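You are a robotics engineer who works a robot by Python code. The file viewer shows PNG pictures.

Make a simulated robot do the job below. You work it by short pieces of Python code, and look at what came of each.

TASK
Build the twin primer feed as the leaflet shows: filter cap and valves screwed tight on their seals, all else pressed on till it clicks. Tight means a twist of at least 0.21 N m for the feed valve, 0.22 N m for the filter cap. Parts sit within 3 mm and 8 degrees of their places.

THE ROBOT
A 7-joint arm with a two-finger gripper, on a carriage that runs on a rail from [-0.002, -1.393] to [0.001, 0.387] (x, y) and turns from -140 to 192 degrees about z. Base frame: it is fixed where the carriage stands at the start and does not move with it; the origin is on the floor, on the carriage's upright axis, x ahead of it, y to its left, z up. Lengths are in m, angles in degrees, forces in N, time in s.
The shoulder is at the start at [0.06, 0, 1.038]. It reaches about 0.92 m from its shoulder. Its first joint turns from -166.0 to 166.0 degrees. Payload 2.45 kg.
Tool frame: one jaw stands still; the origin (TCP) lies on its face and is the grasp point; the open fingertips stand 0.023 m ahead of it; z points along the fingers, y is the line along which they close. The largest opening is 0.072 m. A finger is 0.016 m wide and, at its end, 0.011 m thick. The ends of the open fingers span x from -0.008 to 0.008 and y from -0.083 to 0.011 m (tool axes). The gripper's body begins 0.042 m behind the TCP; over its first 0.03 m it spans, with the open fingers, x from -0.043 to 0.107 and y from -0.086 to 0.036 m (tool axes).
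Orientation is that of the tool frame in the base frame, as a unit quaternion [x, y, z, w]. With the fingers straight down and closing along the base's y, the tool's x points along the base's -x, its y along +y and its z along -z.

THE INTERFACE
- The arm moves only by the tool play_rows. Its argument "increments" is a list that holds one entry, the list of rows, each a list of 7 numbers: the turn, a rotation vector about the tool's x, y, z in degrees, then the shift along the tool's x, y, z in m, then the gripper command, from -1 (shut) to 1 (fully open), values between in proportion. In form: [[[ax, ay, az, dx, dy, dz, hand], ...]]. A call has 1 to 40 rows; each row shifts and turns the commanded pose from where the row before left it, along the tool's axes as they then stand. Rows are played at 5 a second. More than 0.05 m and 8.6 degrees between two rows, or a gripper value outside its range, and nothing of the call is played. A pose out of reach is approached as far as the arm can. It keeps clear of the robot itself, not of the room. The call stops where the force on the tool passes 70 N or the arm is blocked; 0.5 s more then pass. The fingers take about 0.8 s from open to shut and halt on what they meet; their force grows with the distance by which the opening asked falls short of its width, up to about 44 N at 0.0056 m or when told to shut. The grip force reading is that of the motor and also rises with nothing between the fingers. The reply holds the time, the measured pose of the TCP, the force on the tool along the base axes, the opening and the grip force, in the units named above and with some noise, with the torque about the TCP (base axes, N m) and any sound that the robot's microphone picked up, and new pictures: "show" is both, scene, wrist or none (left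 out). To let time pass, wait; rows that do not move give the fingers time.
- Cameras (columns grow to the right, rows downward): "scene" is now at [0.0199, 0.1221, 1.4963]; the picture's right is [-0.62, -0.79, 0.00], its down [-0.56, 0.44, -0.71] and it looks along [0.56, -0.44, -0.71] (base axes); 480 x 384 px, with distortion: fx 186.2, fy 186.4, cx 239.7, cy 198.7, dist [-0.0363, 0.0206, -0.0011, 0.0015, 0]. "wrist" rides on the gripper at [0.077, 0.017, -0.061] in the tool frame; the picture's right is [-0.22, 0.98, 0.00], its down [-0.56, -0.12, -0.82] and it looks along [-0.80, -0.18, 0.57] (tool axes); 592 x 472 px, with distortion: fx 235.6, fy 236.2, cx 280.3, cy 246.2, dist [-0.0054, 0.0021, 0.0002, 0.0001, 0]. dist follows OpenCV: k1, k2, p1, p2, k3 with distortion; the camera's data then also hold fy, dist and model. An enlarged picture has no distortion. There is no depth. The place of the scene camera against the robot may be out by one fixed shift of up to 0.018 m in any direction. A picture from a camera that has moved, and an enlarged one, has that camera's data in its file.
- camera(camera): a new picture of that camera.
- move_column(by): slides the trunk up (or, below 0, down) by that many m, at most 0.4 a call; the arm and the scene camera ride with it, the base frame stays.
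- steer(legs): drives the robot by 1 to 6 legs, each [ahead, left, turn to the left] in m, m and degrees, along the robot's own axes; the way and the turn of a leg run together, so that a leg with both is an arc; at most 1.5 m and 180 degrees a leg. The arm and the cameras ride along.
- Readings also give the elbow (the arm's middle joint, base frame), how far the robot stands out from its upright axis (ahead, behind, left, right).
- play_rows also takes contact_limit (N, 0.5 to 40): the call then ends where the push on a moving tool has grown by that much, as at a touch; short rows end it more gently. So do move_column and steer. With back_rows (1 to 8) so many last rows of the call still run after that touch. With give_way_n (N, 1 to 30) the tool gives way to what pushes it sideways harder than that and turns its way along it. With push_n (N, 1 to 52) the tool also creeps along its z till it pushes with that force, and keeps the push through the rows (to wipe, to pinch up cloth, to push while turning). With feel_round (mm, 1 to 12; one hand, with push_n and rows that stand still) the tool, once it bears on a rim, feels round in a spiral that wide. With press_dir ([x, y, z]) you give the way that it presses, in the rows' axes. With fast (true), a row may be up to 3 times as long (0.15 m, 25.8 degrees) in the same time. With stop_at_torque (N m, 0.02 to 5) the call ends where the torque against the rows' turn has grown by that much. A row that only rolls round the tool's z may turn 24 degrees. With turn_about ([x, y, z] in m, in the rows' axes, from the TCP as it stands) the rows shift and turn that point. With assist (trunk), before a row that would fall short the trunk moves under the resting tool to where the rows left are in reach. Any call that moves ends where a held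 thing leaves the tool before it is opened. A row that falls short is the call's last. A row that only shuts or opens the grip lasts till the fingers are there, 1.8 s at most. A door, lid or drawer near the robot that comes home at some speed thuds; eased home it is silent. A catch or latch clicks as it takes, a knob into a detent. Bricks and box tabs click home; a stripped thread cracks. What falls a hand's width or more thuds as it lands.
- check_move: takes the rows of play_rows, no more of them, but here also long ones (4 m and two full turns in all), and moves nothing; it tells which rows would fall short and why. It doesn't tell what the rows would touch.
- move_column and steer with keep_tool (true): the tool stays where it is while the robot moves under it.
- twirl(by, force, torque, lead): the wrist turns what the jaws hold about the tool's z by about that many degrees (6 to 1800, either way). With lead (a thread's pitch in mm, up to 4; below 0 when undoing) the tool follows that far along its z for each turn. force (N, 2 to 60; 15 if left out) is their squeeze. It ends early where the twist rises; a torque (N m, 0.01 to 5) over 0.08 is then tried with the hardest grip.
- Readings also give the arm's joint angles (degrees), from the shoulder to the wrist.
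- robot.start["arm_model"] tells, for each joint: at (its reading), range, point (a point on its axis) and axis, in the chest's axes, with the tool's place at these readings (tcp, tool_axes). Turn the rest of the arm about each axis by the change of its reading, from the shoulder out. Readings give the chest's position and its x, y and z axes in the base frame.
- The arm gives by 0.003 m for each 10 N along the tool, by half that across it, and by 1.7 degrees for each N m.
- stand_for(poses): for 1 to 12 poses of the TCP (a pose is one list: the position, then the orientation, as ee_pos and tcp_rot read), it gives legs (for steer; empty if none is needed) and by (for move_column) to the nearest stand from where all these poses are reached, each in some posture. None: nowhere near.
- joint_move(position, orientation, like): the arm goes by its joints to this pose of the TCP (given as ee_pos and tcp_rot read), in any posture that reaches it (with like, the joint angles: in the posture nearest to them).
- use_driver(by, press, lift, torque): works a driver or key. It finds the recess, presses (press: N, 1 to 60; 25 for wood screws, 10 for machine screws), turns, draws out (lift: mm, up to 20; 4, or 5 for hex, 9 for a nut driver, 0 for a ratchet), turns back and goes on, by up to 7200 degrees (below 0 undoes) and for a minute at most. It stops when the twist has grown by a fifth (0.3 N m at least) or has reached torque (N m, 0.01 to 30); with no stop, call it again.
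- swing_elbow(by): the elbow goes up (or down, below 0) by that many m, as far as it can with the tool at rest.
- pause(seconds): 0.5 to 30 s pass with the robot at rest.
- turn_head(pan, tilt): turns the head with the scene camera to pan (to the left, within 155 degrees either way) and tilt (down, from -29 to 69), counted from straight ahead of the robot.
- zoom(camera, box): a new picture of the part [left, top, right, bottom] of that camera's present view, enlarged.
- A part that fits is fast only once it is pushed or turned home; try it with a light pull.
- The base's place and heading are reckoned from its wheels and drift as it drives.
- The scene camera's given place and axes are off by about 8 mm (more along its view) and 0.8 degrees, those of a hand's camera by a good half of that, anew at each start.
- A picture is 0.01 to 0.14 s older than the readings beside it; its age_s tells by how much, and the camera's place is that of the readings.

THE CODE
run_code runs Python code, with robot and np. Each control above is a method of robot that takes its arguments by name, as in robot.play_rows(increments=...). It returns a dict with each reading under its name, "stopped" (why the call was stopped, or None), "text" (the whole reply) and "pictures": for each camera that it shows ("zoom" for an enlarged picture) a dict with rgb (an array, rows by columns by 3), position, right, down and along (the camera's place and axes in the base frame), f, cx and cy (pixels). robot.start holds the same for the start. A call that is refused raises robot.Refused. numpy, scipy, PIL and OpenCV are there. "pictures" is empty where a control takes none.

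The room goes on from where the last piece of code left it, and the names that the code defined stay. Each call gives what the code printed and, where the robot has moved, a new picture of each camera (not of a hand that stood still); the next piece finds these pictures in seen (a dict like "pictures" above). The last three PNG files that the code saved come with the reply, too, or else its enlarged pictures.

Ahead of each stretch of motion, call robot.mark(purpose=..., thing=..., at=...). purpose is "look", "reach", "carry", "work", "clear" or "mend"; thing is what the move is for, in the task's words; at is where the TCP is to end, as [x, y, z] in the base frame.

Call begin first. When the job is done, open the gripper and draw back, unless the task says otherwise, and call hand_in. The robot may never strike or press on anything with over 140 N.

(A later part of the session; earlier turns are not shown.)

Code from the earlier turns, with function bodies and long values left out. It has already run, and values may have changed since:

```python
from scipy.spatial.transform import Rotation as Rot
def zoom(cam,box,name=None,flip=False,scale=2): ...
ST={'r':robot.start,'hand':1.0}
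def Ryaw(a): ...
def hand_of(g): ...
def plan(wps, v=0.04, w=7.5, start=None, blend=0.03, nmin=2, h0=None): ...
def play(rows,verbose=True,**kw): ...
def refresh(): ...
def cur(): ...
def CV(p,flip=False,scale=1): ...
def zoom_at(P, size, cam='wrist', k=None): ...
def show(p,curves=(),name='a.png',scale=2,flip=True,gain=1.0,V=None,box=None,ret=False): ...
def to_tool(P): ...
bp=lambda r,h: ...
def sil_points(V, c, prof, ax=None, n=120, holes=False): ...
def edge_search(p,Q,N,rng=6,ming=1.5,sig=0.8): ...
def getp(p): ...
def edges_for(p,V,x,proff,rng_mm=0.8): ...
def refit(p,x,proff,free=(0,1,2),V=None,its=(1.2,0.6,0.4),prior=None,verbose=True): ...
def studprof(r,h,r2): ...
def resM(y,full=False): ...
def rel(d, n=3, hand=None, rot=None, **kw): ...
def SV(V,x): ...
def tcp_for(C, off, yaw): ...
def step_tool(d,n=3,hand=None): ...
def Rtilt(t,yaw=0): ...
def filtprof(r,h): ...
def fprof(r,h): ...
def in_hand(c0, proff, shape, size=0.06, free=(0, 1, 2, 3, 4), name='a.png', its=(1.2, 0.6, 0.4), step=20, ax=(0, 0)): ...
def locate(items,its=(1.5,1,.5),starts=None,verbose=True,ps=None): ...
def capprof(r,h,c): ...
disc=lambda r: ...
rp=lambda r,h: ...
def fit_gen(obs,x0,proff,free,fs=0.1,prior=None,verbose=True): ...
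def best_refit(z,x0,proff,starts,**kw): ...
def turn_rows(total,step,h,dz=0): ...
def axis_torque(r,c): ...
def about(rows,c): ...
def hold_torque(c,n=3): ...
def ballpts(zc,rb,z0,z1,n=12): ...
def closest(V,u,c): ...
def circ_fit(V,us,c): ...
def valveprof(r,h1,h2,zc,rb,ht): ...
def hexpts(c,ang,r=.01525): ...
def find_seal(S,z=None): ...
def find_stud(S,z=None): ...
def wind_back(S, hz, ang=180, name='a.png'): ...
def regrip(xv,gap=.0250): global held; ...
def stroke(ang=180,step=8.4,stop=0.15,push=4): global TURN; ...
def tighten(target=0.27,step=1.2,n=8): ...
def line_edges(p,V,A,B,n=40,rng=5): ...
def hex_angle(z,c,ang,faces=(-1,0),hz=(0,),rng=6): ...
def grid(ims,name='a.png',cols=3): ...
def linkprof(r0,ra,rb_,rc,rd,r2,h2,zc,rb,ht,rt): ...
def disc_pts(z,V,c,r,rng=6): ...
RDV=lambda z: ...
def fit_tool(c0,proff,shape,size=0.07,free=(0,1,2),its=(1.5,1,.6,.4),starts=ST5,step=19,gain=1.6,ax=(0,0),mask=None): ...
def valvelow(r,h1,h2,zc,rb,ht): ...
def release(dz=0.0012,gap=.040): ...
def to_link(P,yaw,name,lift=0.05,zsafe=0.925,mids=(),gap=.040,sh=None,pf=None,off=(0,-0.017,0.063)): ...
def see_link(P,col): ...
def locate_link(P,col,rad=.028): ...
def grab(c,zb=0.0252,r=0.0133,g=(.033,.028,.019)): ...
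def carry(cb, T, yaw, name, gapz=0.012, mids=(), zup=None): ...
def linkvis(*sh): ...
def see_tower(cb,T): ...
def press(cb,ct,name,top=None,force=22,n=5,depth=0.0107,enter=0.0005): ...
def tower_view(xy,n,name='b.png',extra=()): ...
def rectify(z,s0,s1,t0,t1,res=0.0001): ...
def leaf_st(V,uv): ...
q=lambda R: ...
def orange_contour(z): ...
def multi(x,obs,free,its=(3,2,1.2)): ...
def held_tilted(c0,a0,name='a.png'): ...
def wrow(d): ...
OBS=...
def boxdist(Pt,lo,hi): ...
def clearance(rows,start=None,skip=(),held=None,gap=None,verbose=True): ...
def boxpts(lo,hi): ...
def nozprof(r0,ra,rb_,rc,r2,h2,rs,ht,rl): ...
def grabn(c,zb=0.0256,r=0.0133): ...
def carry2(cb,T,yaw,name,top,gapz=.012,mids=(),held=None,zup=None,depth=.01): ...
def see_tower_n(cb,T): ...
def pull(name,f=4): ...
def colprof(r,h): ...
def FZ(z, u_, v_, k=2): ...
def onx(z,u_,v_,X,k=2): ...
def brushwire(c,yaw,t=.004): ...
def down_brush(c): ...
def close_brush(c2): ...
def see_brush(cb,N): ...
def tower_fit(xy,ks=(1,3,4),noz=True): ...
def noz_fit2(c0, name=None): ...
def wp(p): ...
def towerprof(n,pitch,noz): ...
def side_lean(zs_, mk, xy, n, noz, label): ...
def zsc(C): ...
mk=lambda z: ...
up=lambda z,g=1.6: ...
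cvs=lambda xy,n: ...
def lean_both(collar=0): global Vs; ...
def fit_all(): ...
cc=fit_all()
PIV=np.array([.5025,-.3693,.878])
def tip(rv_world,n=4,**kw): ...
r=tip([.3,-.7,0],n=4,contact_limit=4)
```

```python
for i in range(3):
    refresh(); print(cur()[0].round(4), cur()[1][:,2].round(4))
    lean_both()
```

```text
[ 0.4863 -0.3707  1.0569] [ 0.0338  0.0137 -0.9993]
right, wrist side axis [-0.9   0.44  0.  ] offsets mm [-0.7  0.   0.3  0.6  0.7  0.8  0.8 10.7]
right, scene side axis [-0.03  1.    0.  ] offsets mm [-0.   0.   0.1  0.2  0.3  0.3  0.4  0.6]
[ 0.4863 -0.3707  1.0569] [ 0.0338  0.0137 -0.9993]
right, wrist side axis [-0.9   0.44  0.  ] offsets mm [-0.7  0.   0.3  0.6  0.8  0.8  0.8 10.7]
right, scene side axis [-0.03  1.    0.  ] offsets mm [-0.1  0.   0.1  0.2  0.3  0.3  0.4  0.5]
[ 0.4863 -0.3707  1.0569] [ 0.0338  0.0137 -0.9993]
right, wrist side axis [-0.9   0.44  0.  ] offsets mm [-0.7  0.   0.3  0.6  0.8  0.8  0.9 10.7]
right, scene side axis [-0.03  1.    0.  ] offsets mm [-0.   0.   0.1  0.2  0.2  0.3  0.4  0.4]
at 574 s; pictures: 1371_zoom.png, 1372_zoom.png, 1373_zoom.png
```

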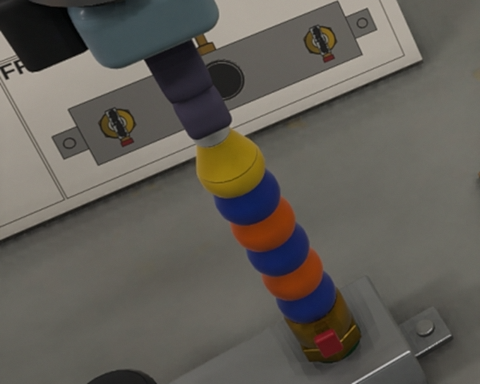

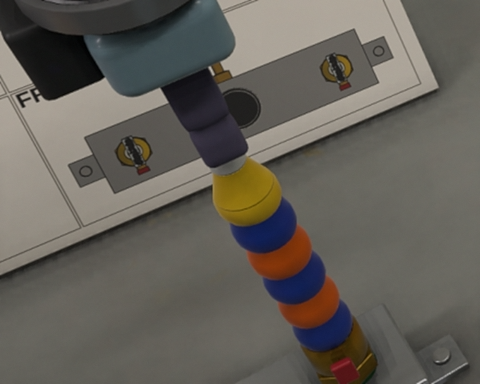

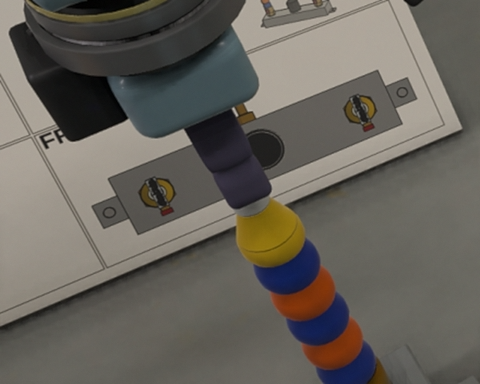

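```python
robot.mark(purpose='work',thing='right tower (light pull to check it holds)',at=[.4863,-.3707,1.0585])
Z=[0,0,0,0,0,0,ST['hand']]
r=play([wrow([0,0,.0007])]*2+[Z]*3,contact_limit=4)
lean_both()
```

```text
t=575.0 p=[ 0.4872 -0.3686  1.0574] (ee [0.4871, -0.3699, 1.0575]) yaw=88.71 z=[ 0.0312  0.0105 -0.9995] F=[-0.3, -0.3, -2.0] T=[-0.04, 0.12, 0.0] gap=0.0286 gf=37.7 stop=None q=[-5.3, 19.1, 14.7, 110.4, -21.6, 57.5, -80.9] {'mean force': [-0.6, -1.25, -2.59]}
right, wrist side axis [-0.9   0.44  0.  ] offsets mm [-0.7  0.   0.2  0.5  0.5  0.7  0.6  6.2]
right, scene side axis [-0.03  1.    0.  ] offsets mm [-0.   0.   0.1  0.3  0.5  0.6  0.7  1.2]
at 575 s; pictures: scene, wrist, 1390_zoom.png, 1391_zoom.png, 1392_zoom.png
```

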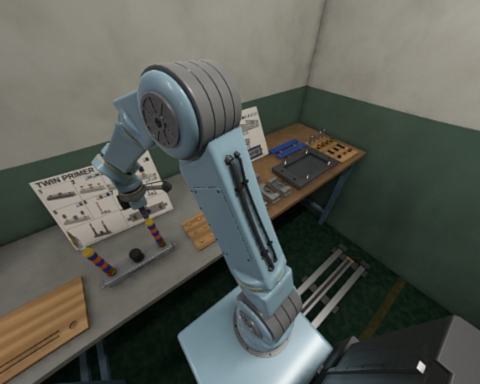

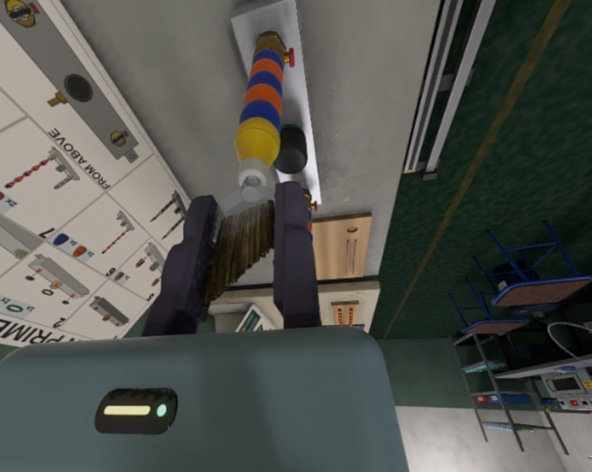

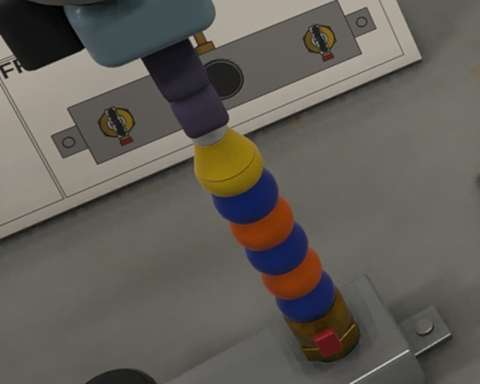

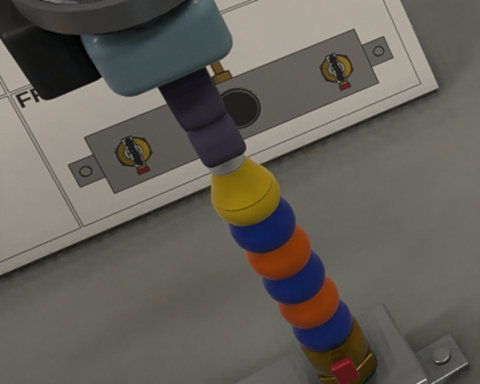

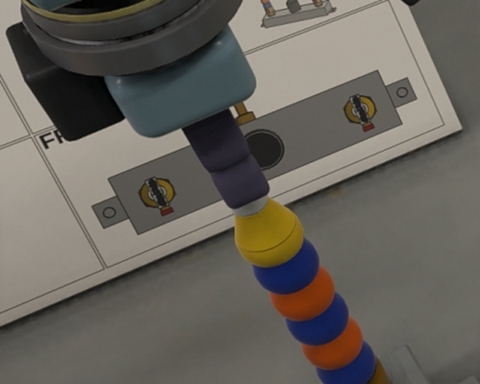

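```python
robot.mark(purpose='mend',thing='right tower (ease off, upright)',at=[.4867,-.3705,1.056])
r=play([wrow([0.0001,-.0003,-.00065])]*2+[Z]*3)
lean_both()
print(OBS)
```

```text
t=576.1 p=[ 0.4878 -0.3709  1.0549] (ee [0.4871, -0.3699, 1.0562]) yaw=88.67 z=[ 0.0346  0.0137 -0.9993] F=[1.2, 0.7, 0.3] T=[0.01, 0.05, -0.02] gap=0.0286 gf=37.3 stop=None q=[-5.1, 19.0, 14.8, 110.6, -21.4, 57.2, -81.1] {'mean force': [0.04, 0.69, -0.06]}
right, wrist side axis [-0.9   0.43  0.  ] offsets mm [-0.1  0.   0.2  0.3  0.4  0.4  0.3  9.6]
right, scene side axis [-0.03  1.    0.  ] offsets mm [-0.1  0.  -0.   0.1  0.   0.1  0.1  0.2]
{'towerL': [0.5035, -0.1795, 0.0136, 1.009], 'towerR': [0.502, -0.369, 0.0136, 1.009], 'cap': [0.5036, -0.2747, 0.021, 0.879], 'brushL': [0.5035, -0.179, 0.0045, 1.087], 'brushR': [0.5075, -0.368, 0.014, 1.087]}
at 576 s; pictures: scene, wrist, 1410_zoom.png, 1411_zoom.png, 1412_zoom.png
```

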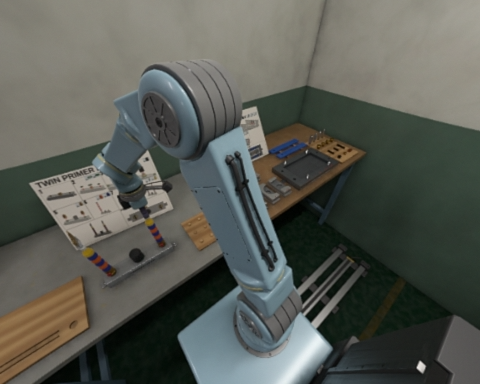

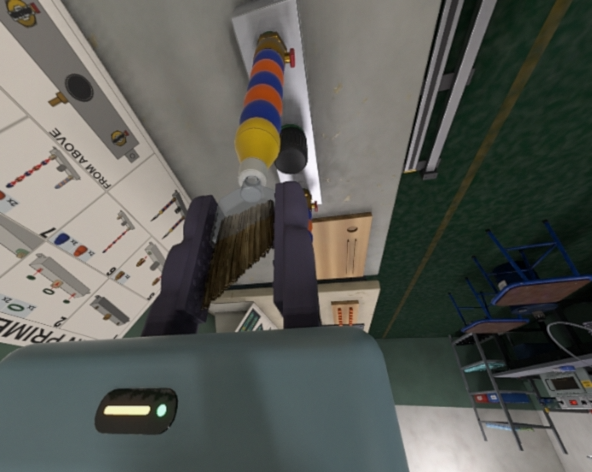

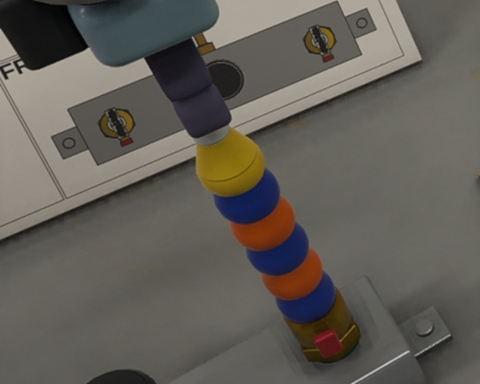

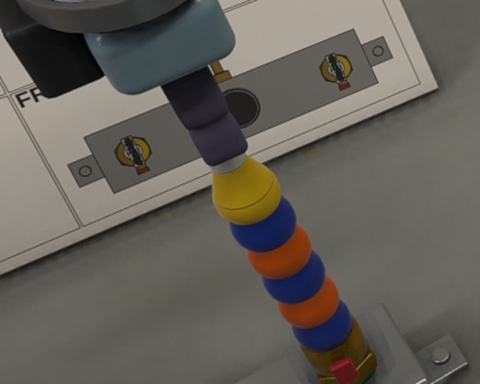

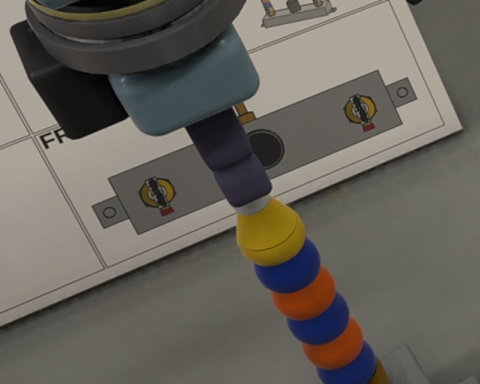

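```python
robot.mark(purpose='clear',thing='right brush',at=[.483,-.370,1.056])
h=hand_of(.044)
r=play([[0,0,0,0,0,0,h],[0,0,0,0,.002,0,h],[0,0,0,0,.0025,0,h]])
lean_both()
fit_all()
```

```text
t=577.5 p=[ 0.4837 -0.3708  1.0567] (ee [0.483, -0.3697, 1.0574]) yaw=88.71 z=[ 0.0331  0.0143 -0.9994] F=[0.1, 0.2, -0.4] T=[0.0, -0.02, 0.01] gap=0.0438 gf=0.0 stop=None q=[-5.2, 18.6, 14.8, 111.3, -21.2, 56.9, -80.7] {}
right, wrist side axis [-0.88  0.47  0.  ] offsets mm [-0.6  0.   0.1  0.2  0.3  0.2  0.1 10.2]
right, scene side axis [-0.03  1.    0.  ] offsets mm [ 0.   0.  -0.   0.1  0.1  0.1  0.1  1.2]
best [ 0.0069 -0.0182 -0.0569  0.      0.      0.0075  0.0103] score 22
collar [-0.0069 -0.0182  0.0569] [ 0.5039 -0.3635  1.0006]
at 578 s; pictures: scene, wrist, a.png
```

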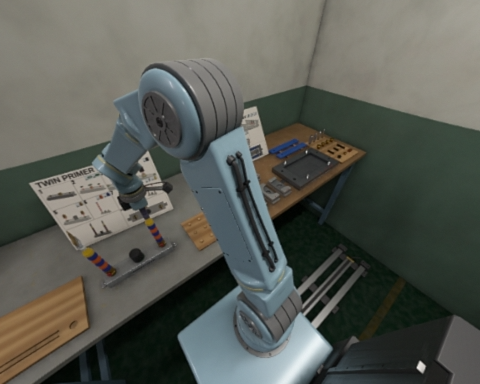

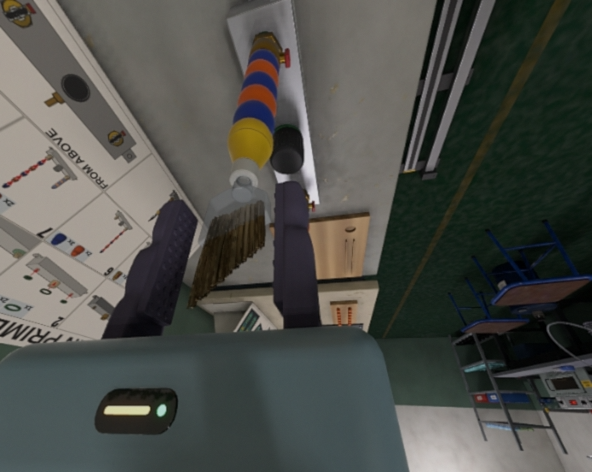

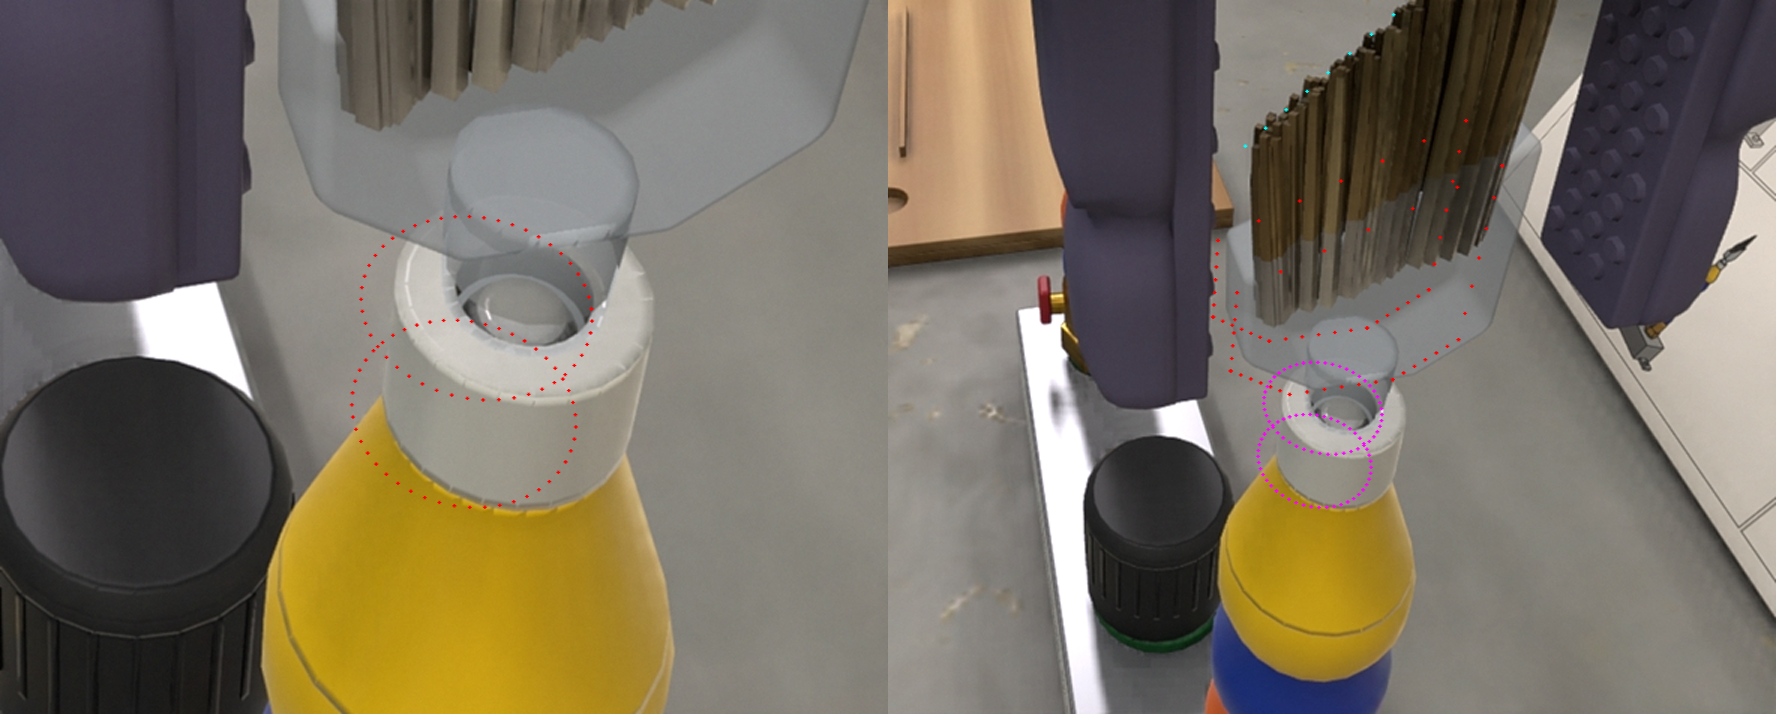

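```python
OBS['brushR']=[.5025,-.369,.0152,1.089]; OBS['towerR']=[.5025,-.369,.0136,1.009]
p,R=cur()
Rf=Ryaw(88.)
print(Rf.round(3))
wps=[(p-R[:,2]*.085,R,hand_of(.066)),(np.array([.42,-.47,1.16]),Rf,1.0)]
rows=plan(wps,v=.035,blend=.025)
clearance(rows)
pp,RR=p,R
for rw in rows:
    pp=pp+RR@np.array(rw[3:6]); RR=RR@Rot.from_rotvec(rw[:3],degrees=True).as_matrix(); print(pp.round(4),round((rw[6]+1)*.036,3))
print(robot.check_move(increments=[rows])['text'][:400])
```

```text
[[-0.035 -0.999  0.   ]
 [-0.999  0.035  0.   ]
 [ 0.     0.    -1.   ]]
clear: [('brushR', 'fixed', 0.0032, 0), ('brushR', 'body', 0.011, 0), ('brushR', 'moving', 0.0128, 0), ('brushR', 'wrist', 0.0261, 0), ('towerR', 'fixed', 0.0309, 0), ('towerR', 'moving', 0.0377, 0), ('towerR', 'body', 0.0926, 0)]
[ 0.4832 -0.371   1.0704] 0.048
[ 0.4823 -0.3714  1.0978] 0.055
[ 0.48   -0.3738  1.13  ] 0.063
[ 0.4681 -0.3925  1.1455] 0.067
[ 0.4503 -0.4212  1.1509] 0.069
[ 0.4343 -0.447   1.1557] 0.071
[ 0.4242 -0.4633  1.1587] 0.072
[ 0.42 -0.47  1.16] 0.072
every row is in reach
at 578 s; pictures: scene, wrist
```

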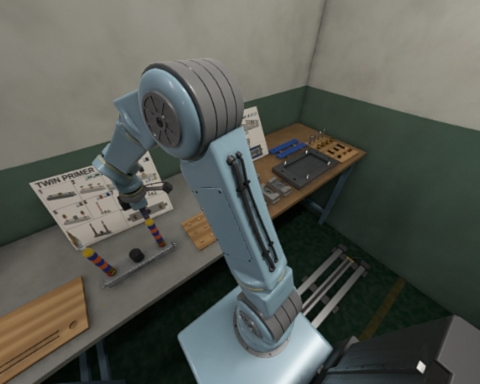

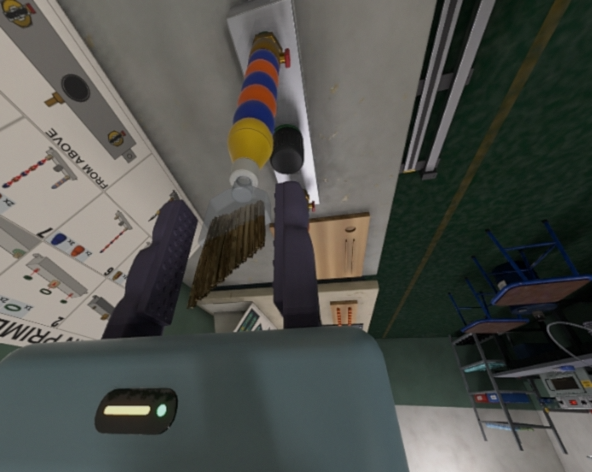

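```python
robot.mark(purpose='clear',thing='twin primer feed (hands clear)',at=[.42,-.47,1.16])
r=play(rows)
refresh()
lean_both()
side_lean(lambda C:zoom_at(C,.06),CV,[.5035,-.179],5,1,'left, wrist')
side_lean(zsc,mk,[.5035,-.179],5,1,'left, scene')
z1=zoom_at([.503,-.369,.96],.36); z2=zoom_at([.503,-.25,.95],.45)
from PIL import Image
Image.fromarray(np.hstack([z1['rgb'],z2['rgb']])).resize((1776,708)).save('a.png')
```

```text
t=579.6 p=[ 0.4204 -0.4702  1.1614] (ee [0.42, -0.4703, 1.1611]) yaw=88.17 z=[ 0.0046  0.0002 -1.    ] F=[-1.0, 1.0, 0.1] T=[-0.01, 0.0, 0.0] gap=0.0708 gf=0.1 stop=None q=[5.2, 1.9, 10.5, 113.2, -21.8, 76.3, -104.3] {}
right, wrist side axis [-0.86  0.51  0.  ] offsets mm [-0.2  0.   0.2  0.2  0.2  0.1  0.1 -0.3]
right, scene side axis [-0.03  1.    0.  ] offsets mm [0.  0.  0.  0.1 0.1 0.1 0.1 0.1]
left, wrist side axis [-0.96  0.27  0.  ] offsets mm [-0.8  0.   4.4 -0.   0.4  0.2  0.3  6.8]
left, scene side axis [-0.37  0.93  0.  ] offsets mm [-0.2  0.   0.1 -0.1 -0.1 -0.3 -0.5  2.6]
at 580 s; pictures: scene, wrist, a.png
```

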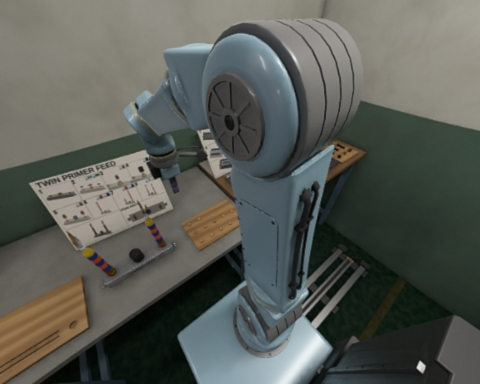

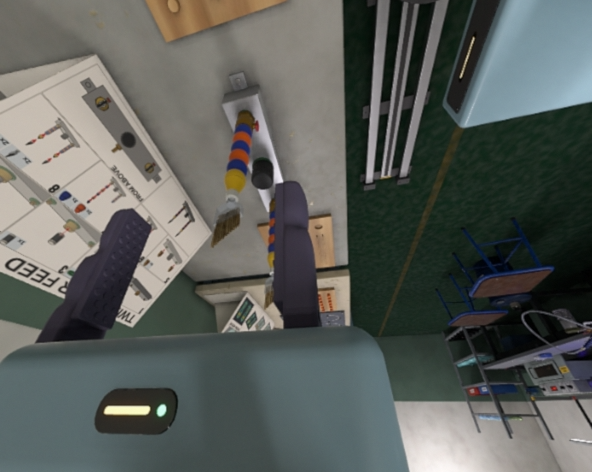

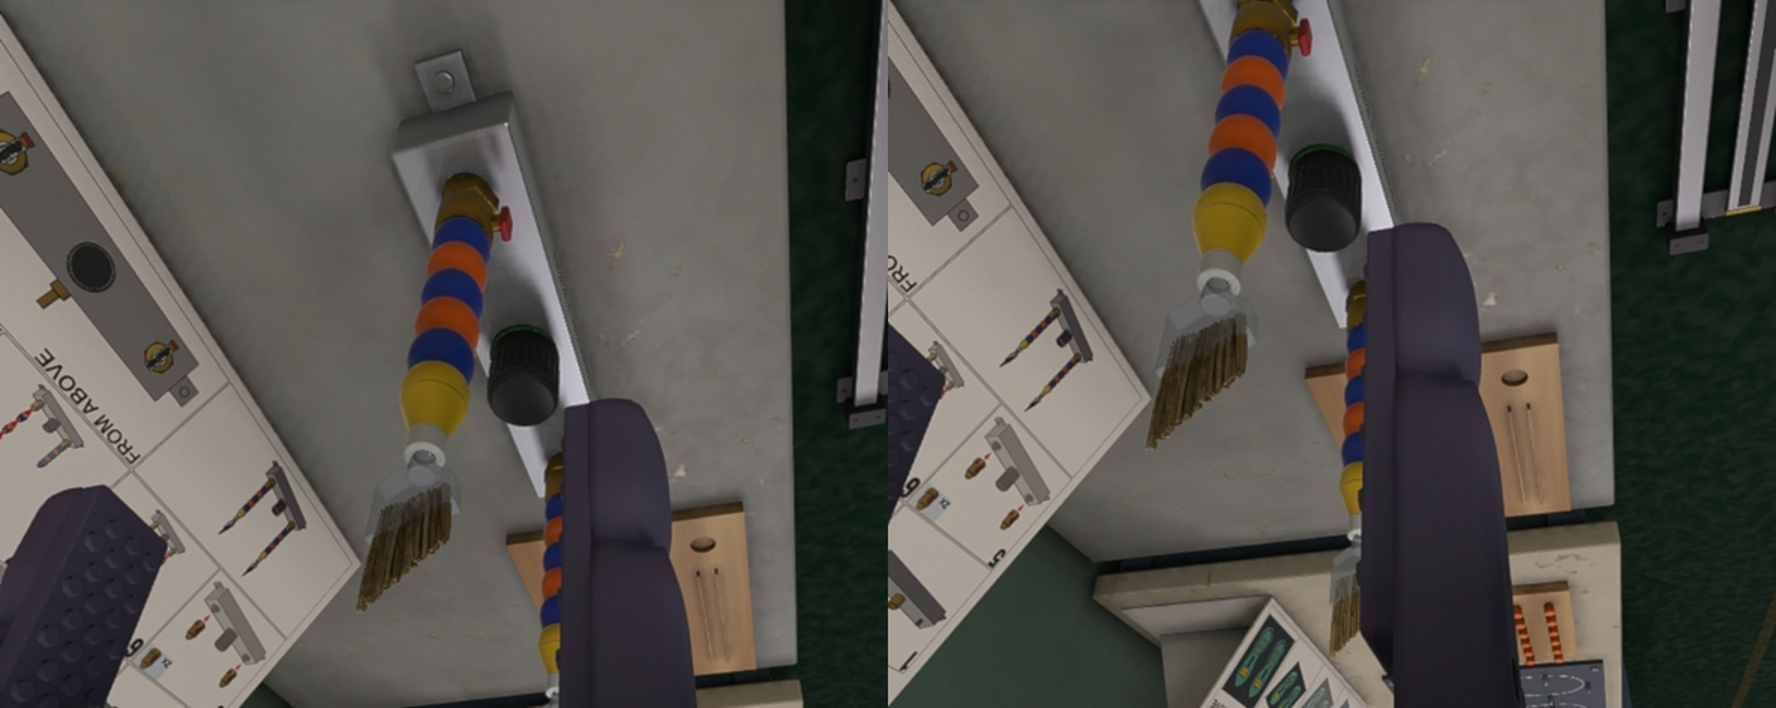

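```python
za=zoom('scene',[70,195,190,291]); zb=zoom('scene',[25,145,185,273])
zc=zoom_at([.5025,-.369,1.045],.13)
i3=show(zc,brushwire(np.array([.5025,-.369,1.0088]),-1.5,.0044),ret=True,scale=1.5,gain=1.3)
Image.fromarray(np.hstack([za['rgb'],zb['rgb']])).resize((1920,768),Image.LANCZOS).save('b.png')
grid([i3],cols=1)
```

```text
at 580 s; pictures: b.png, a.png
```

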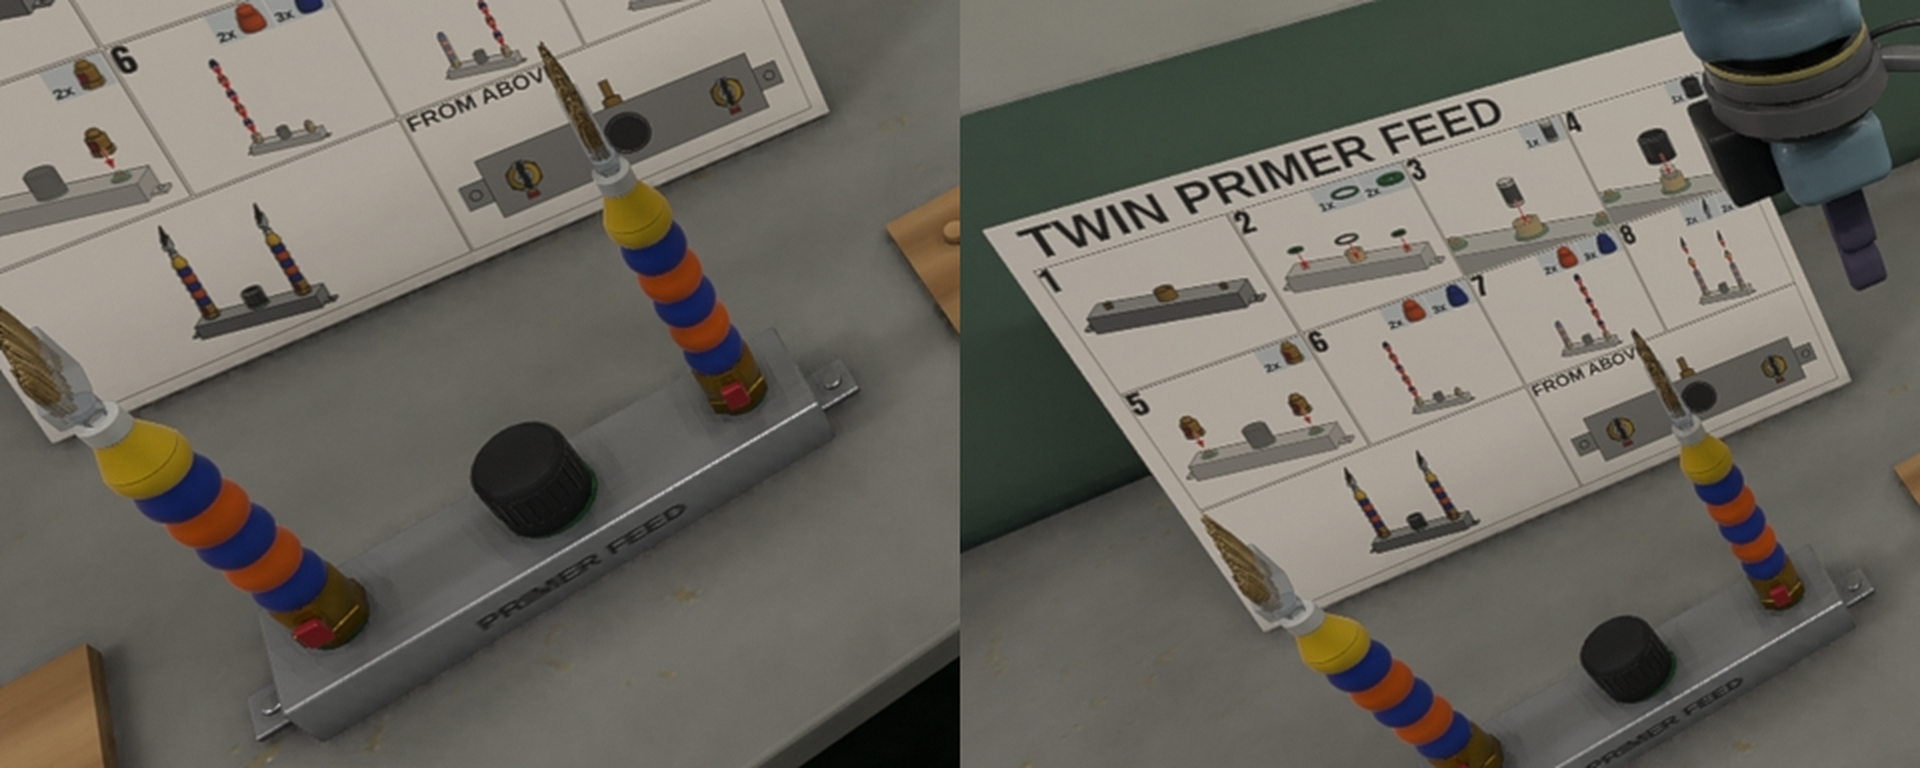

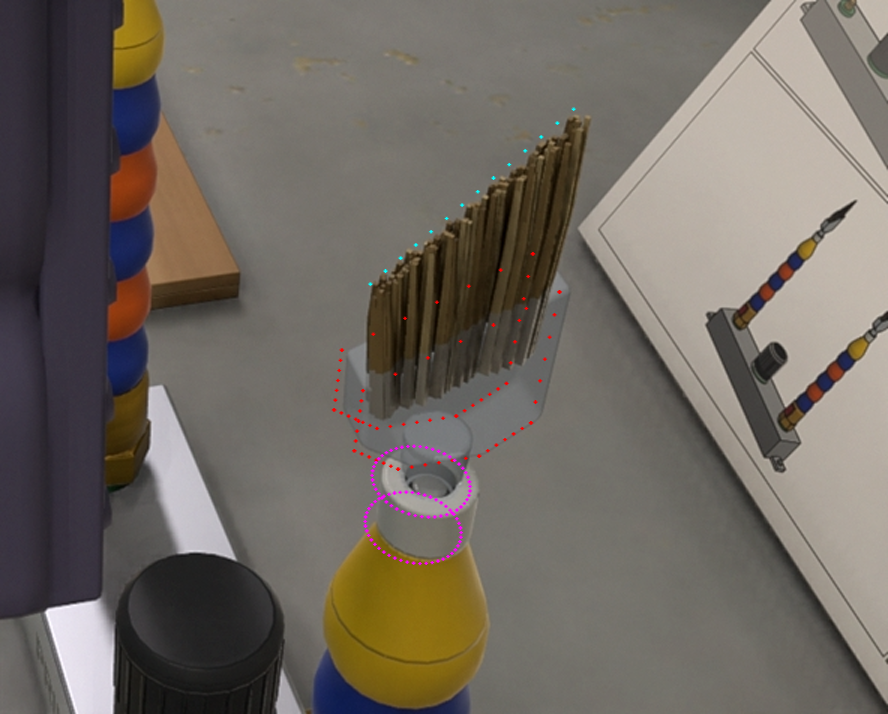

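Request:
hand_in()

```text
Handed in.
```

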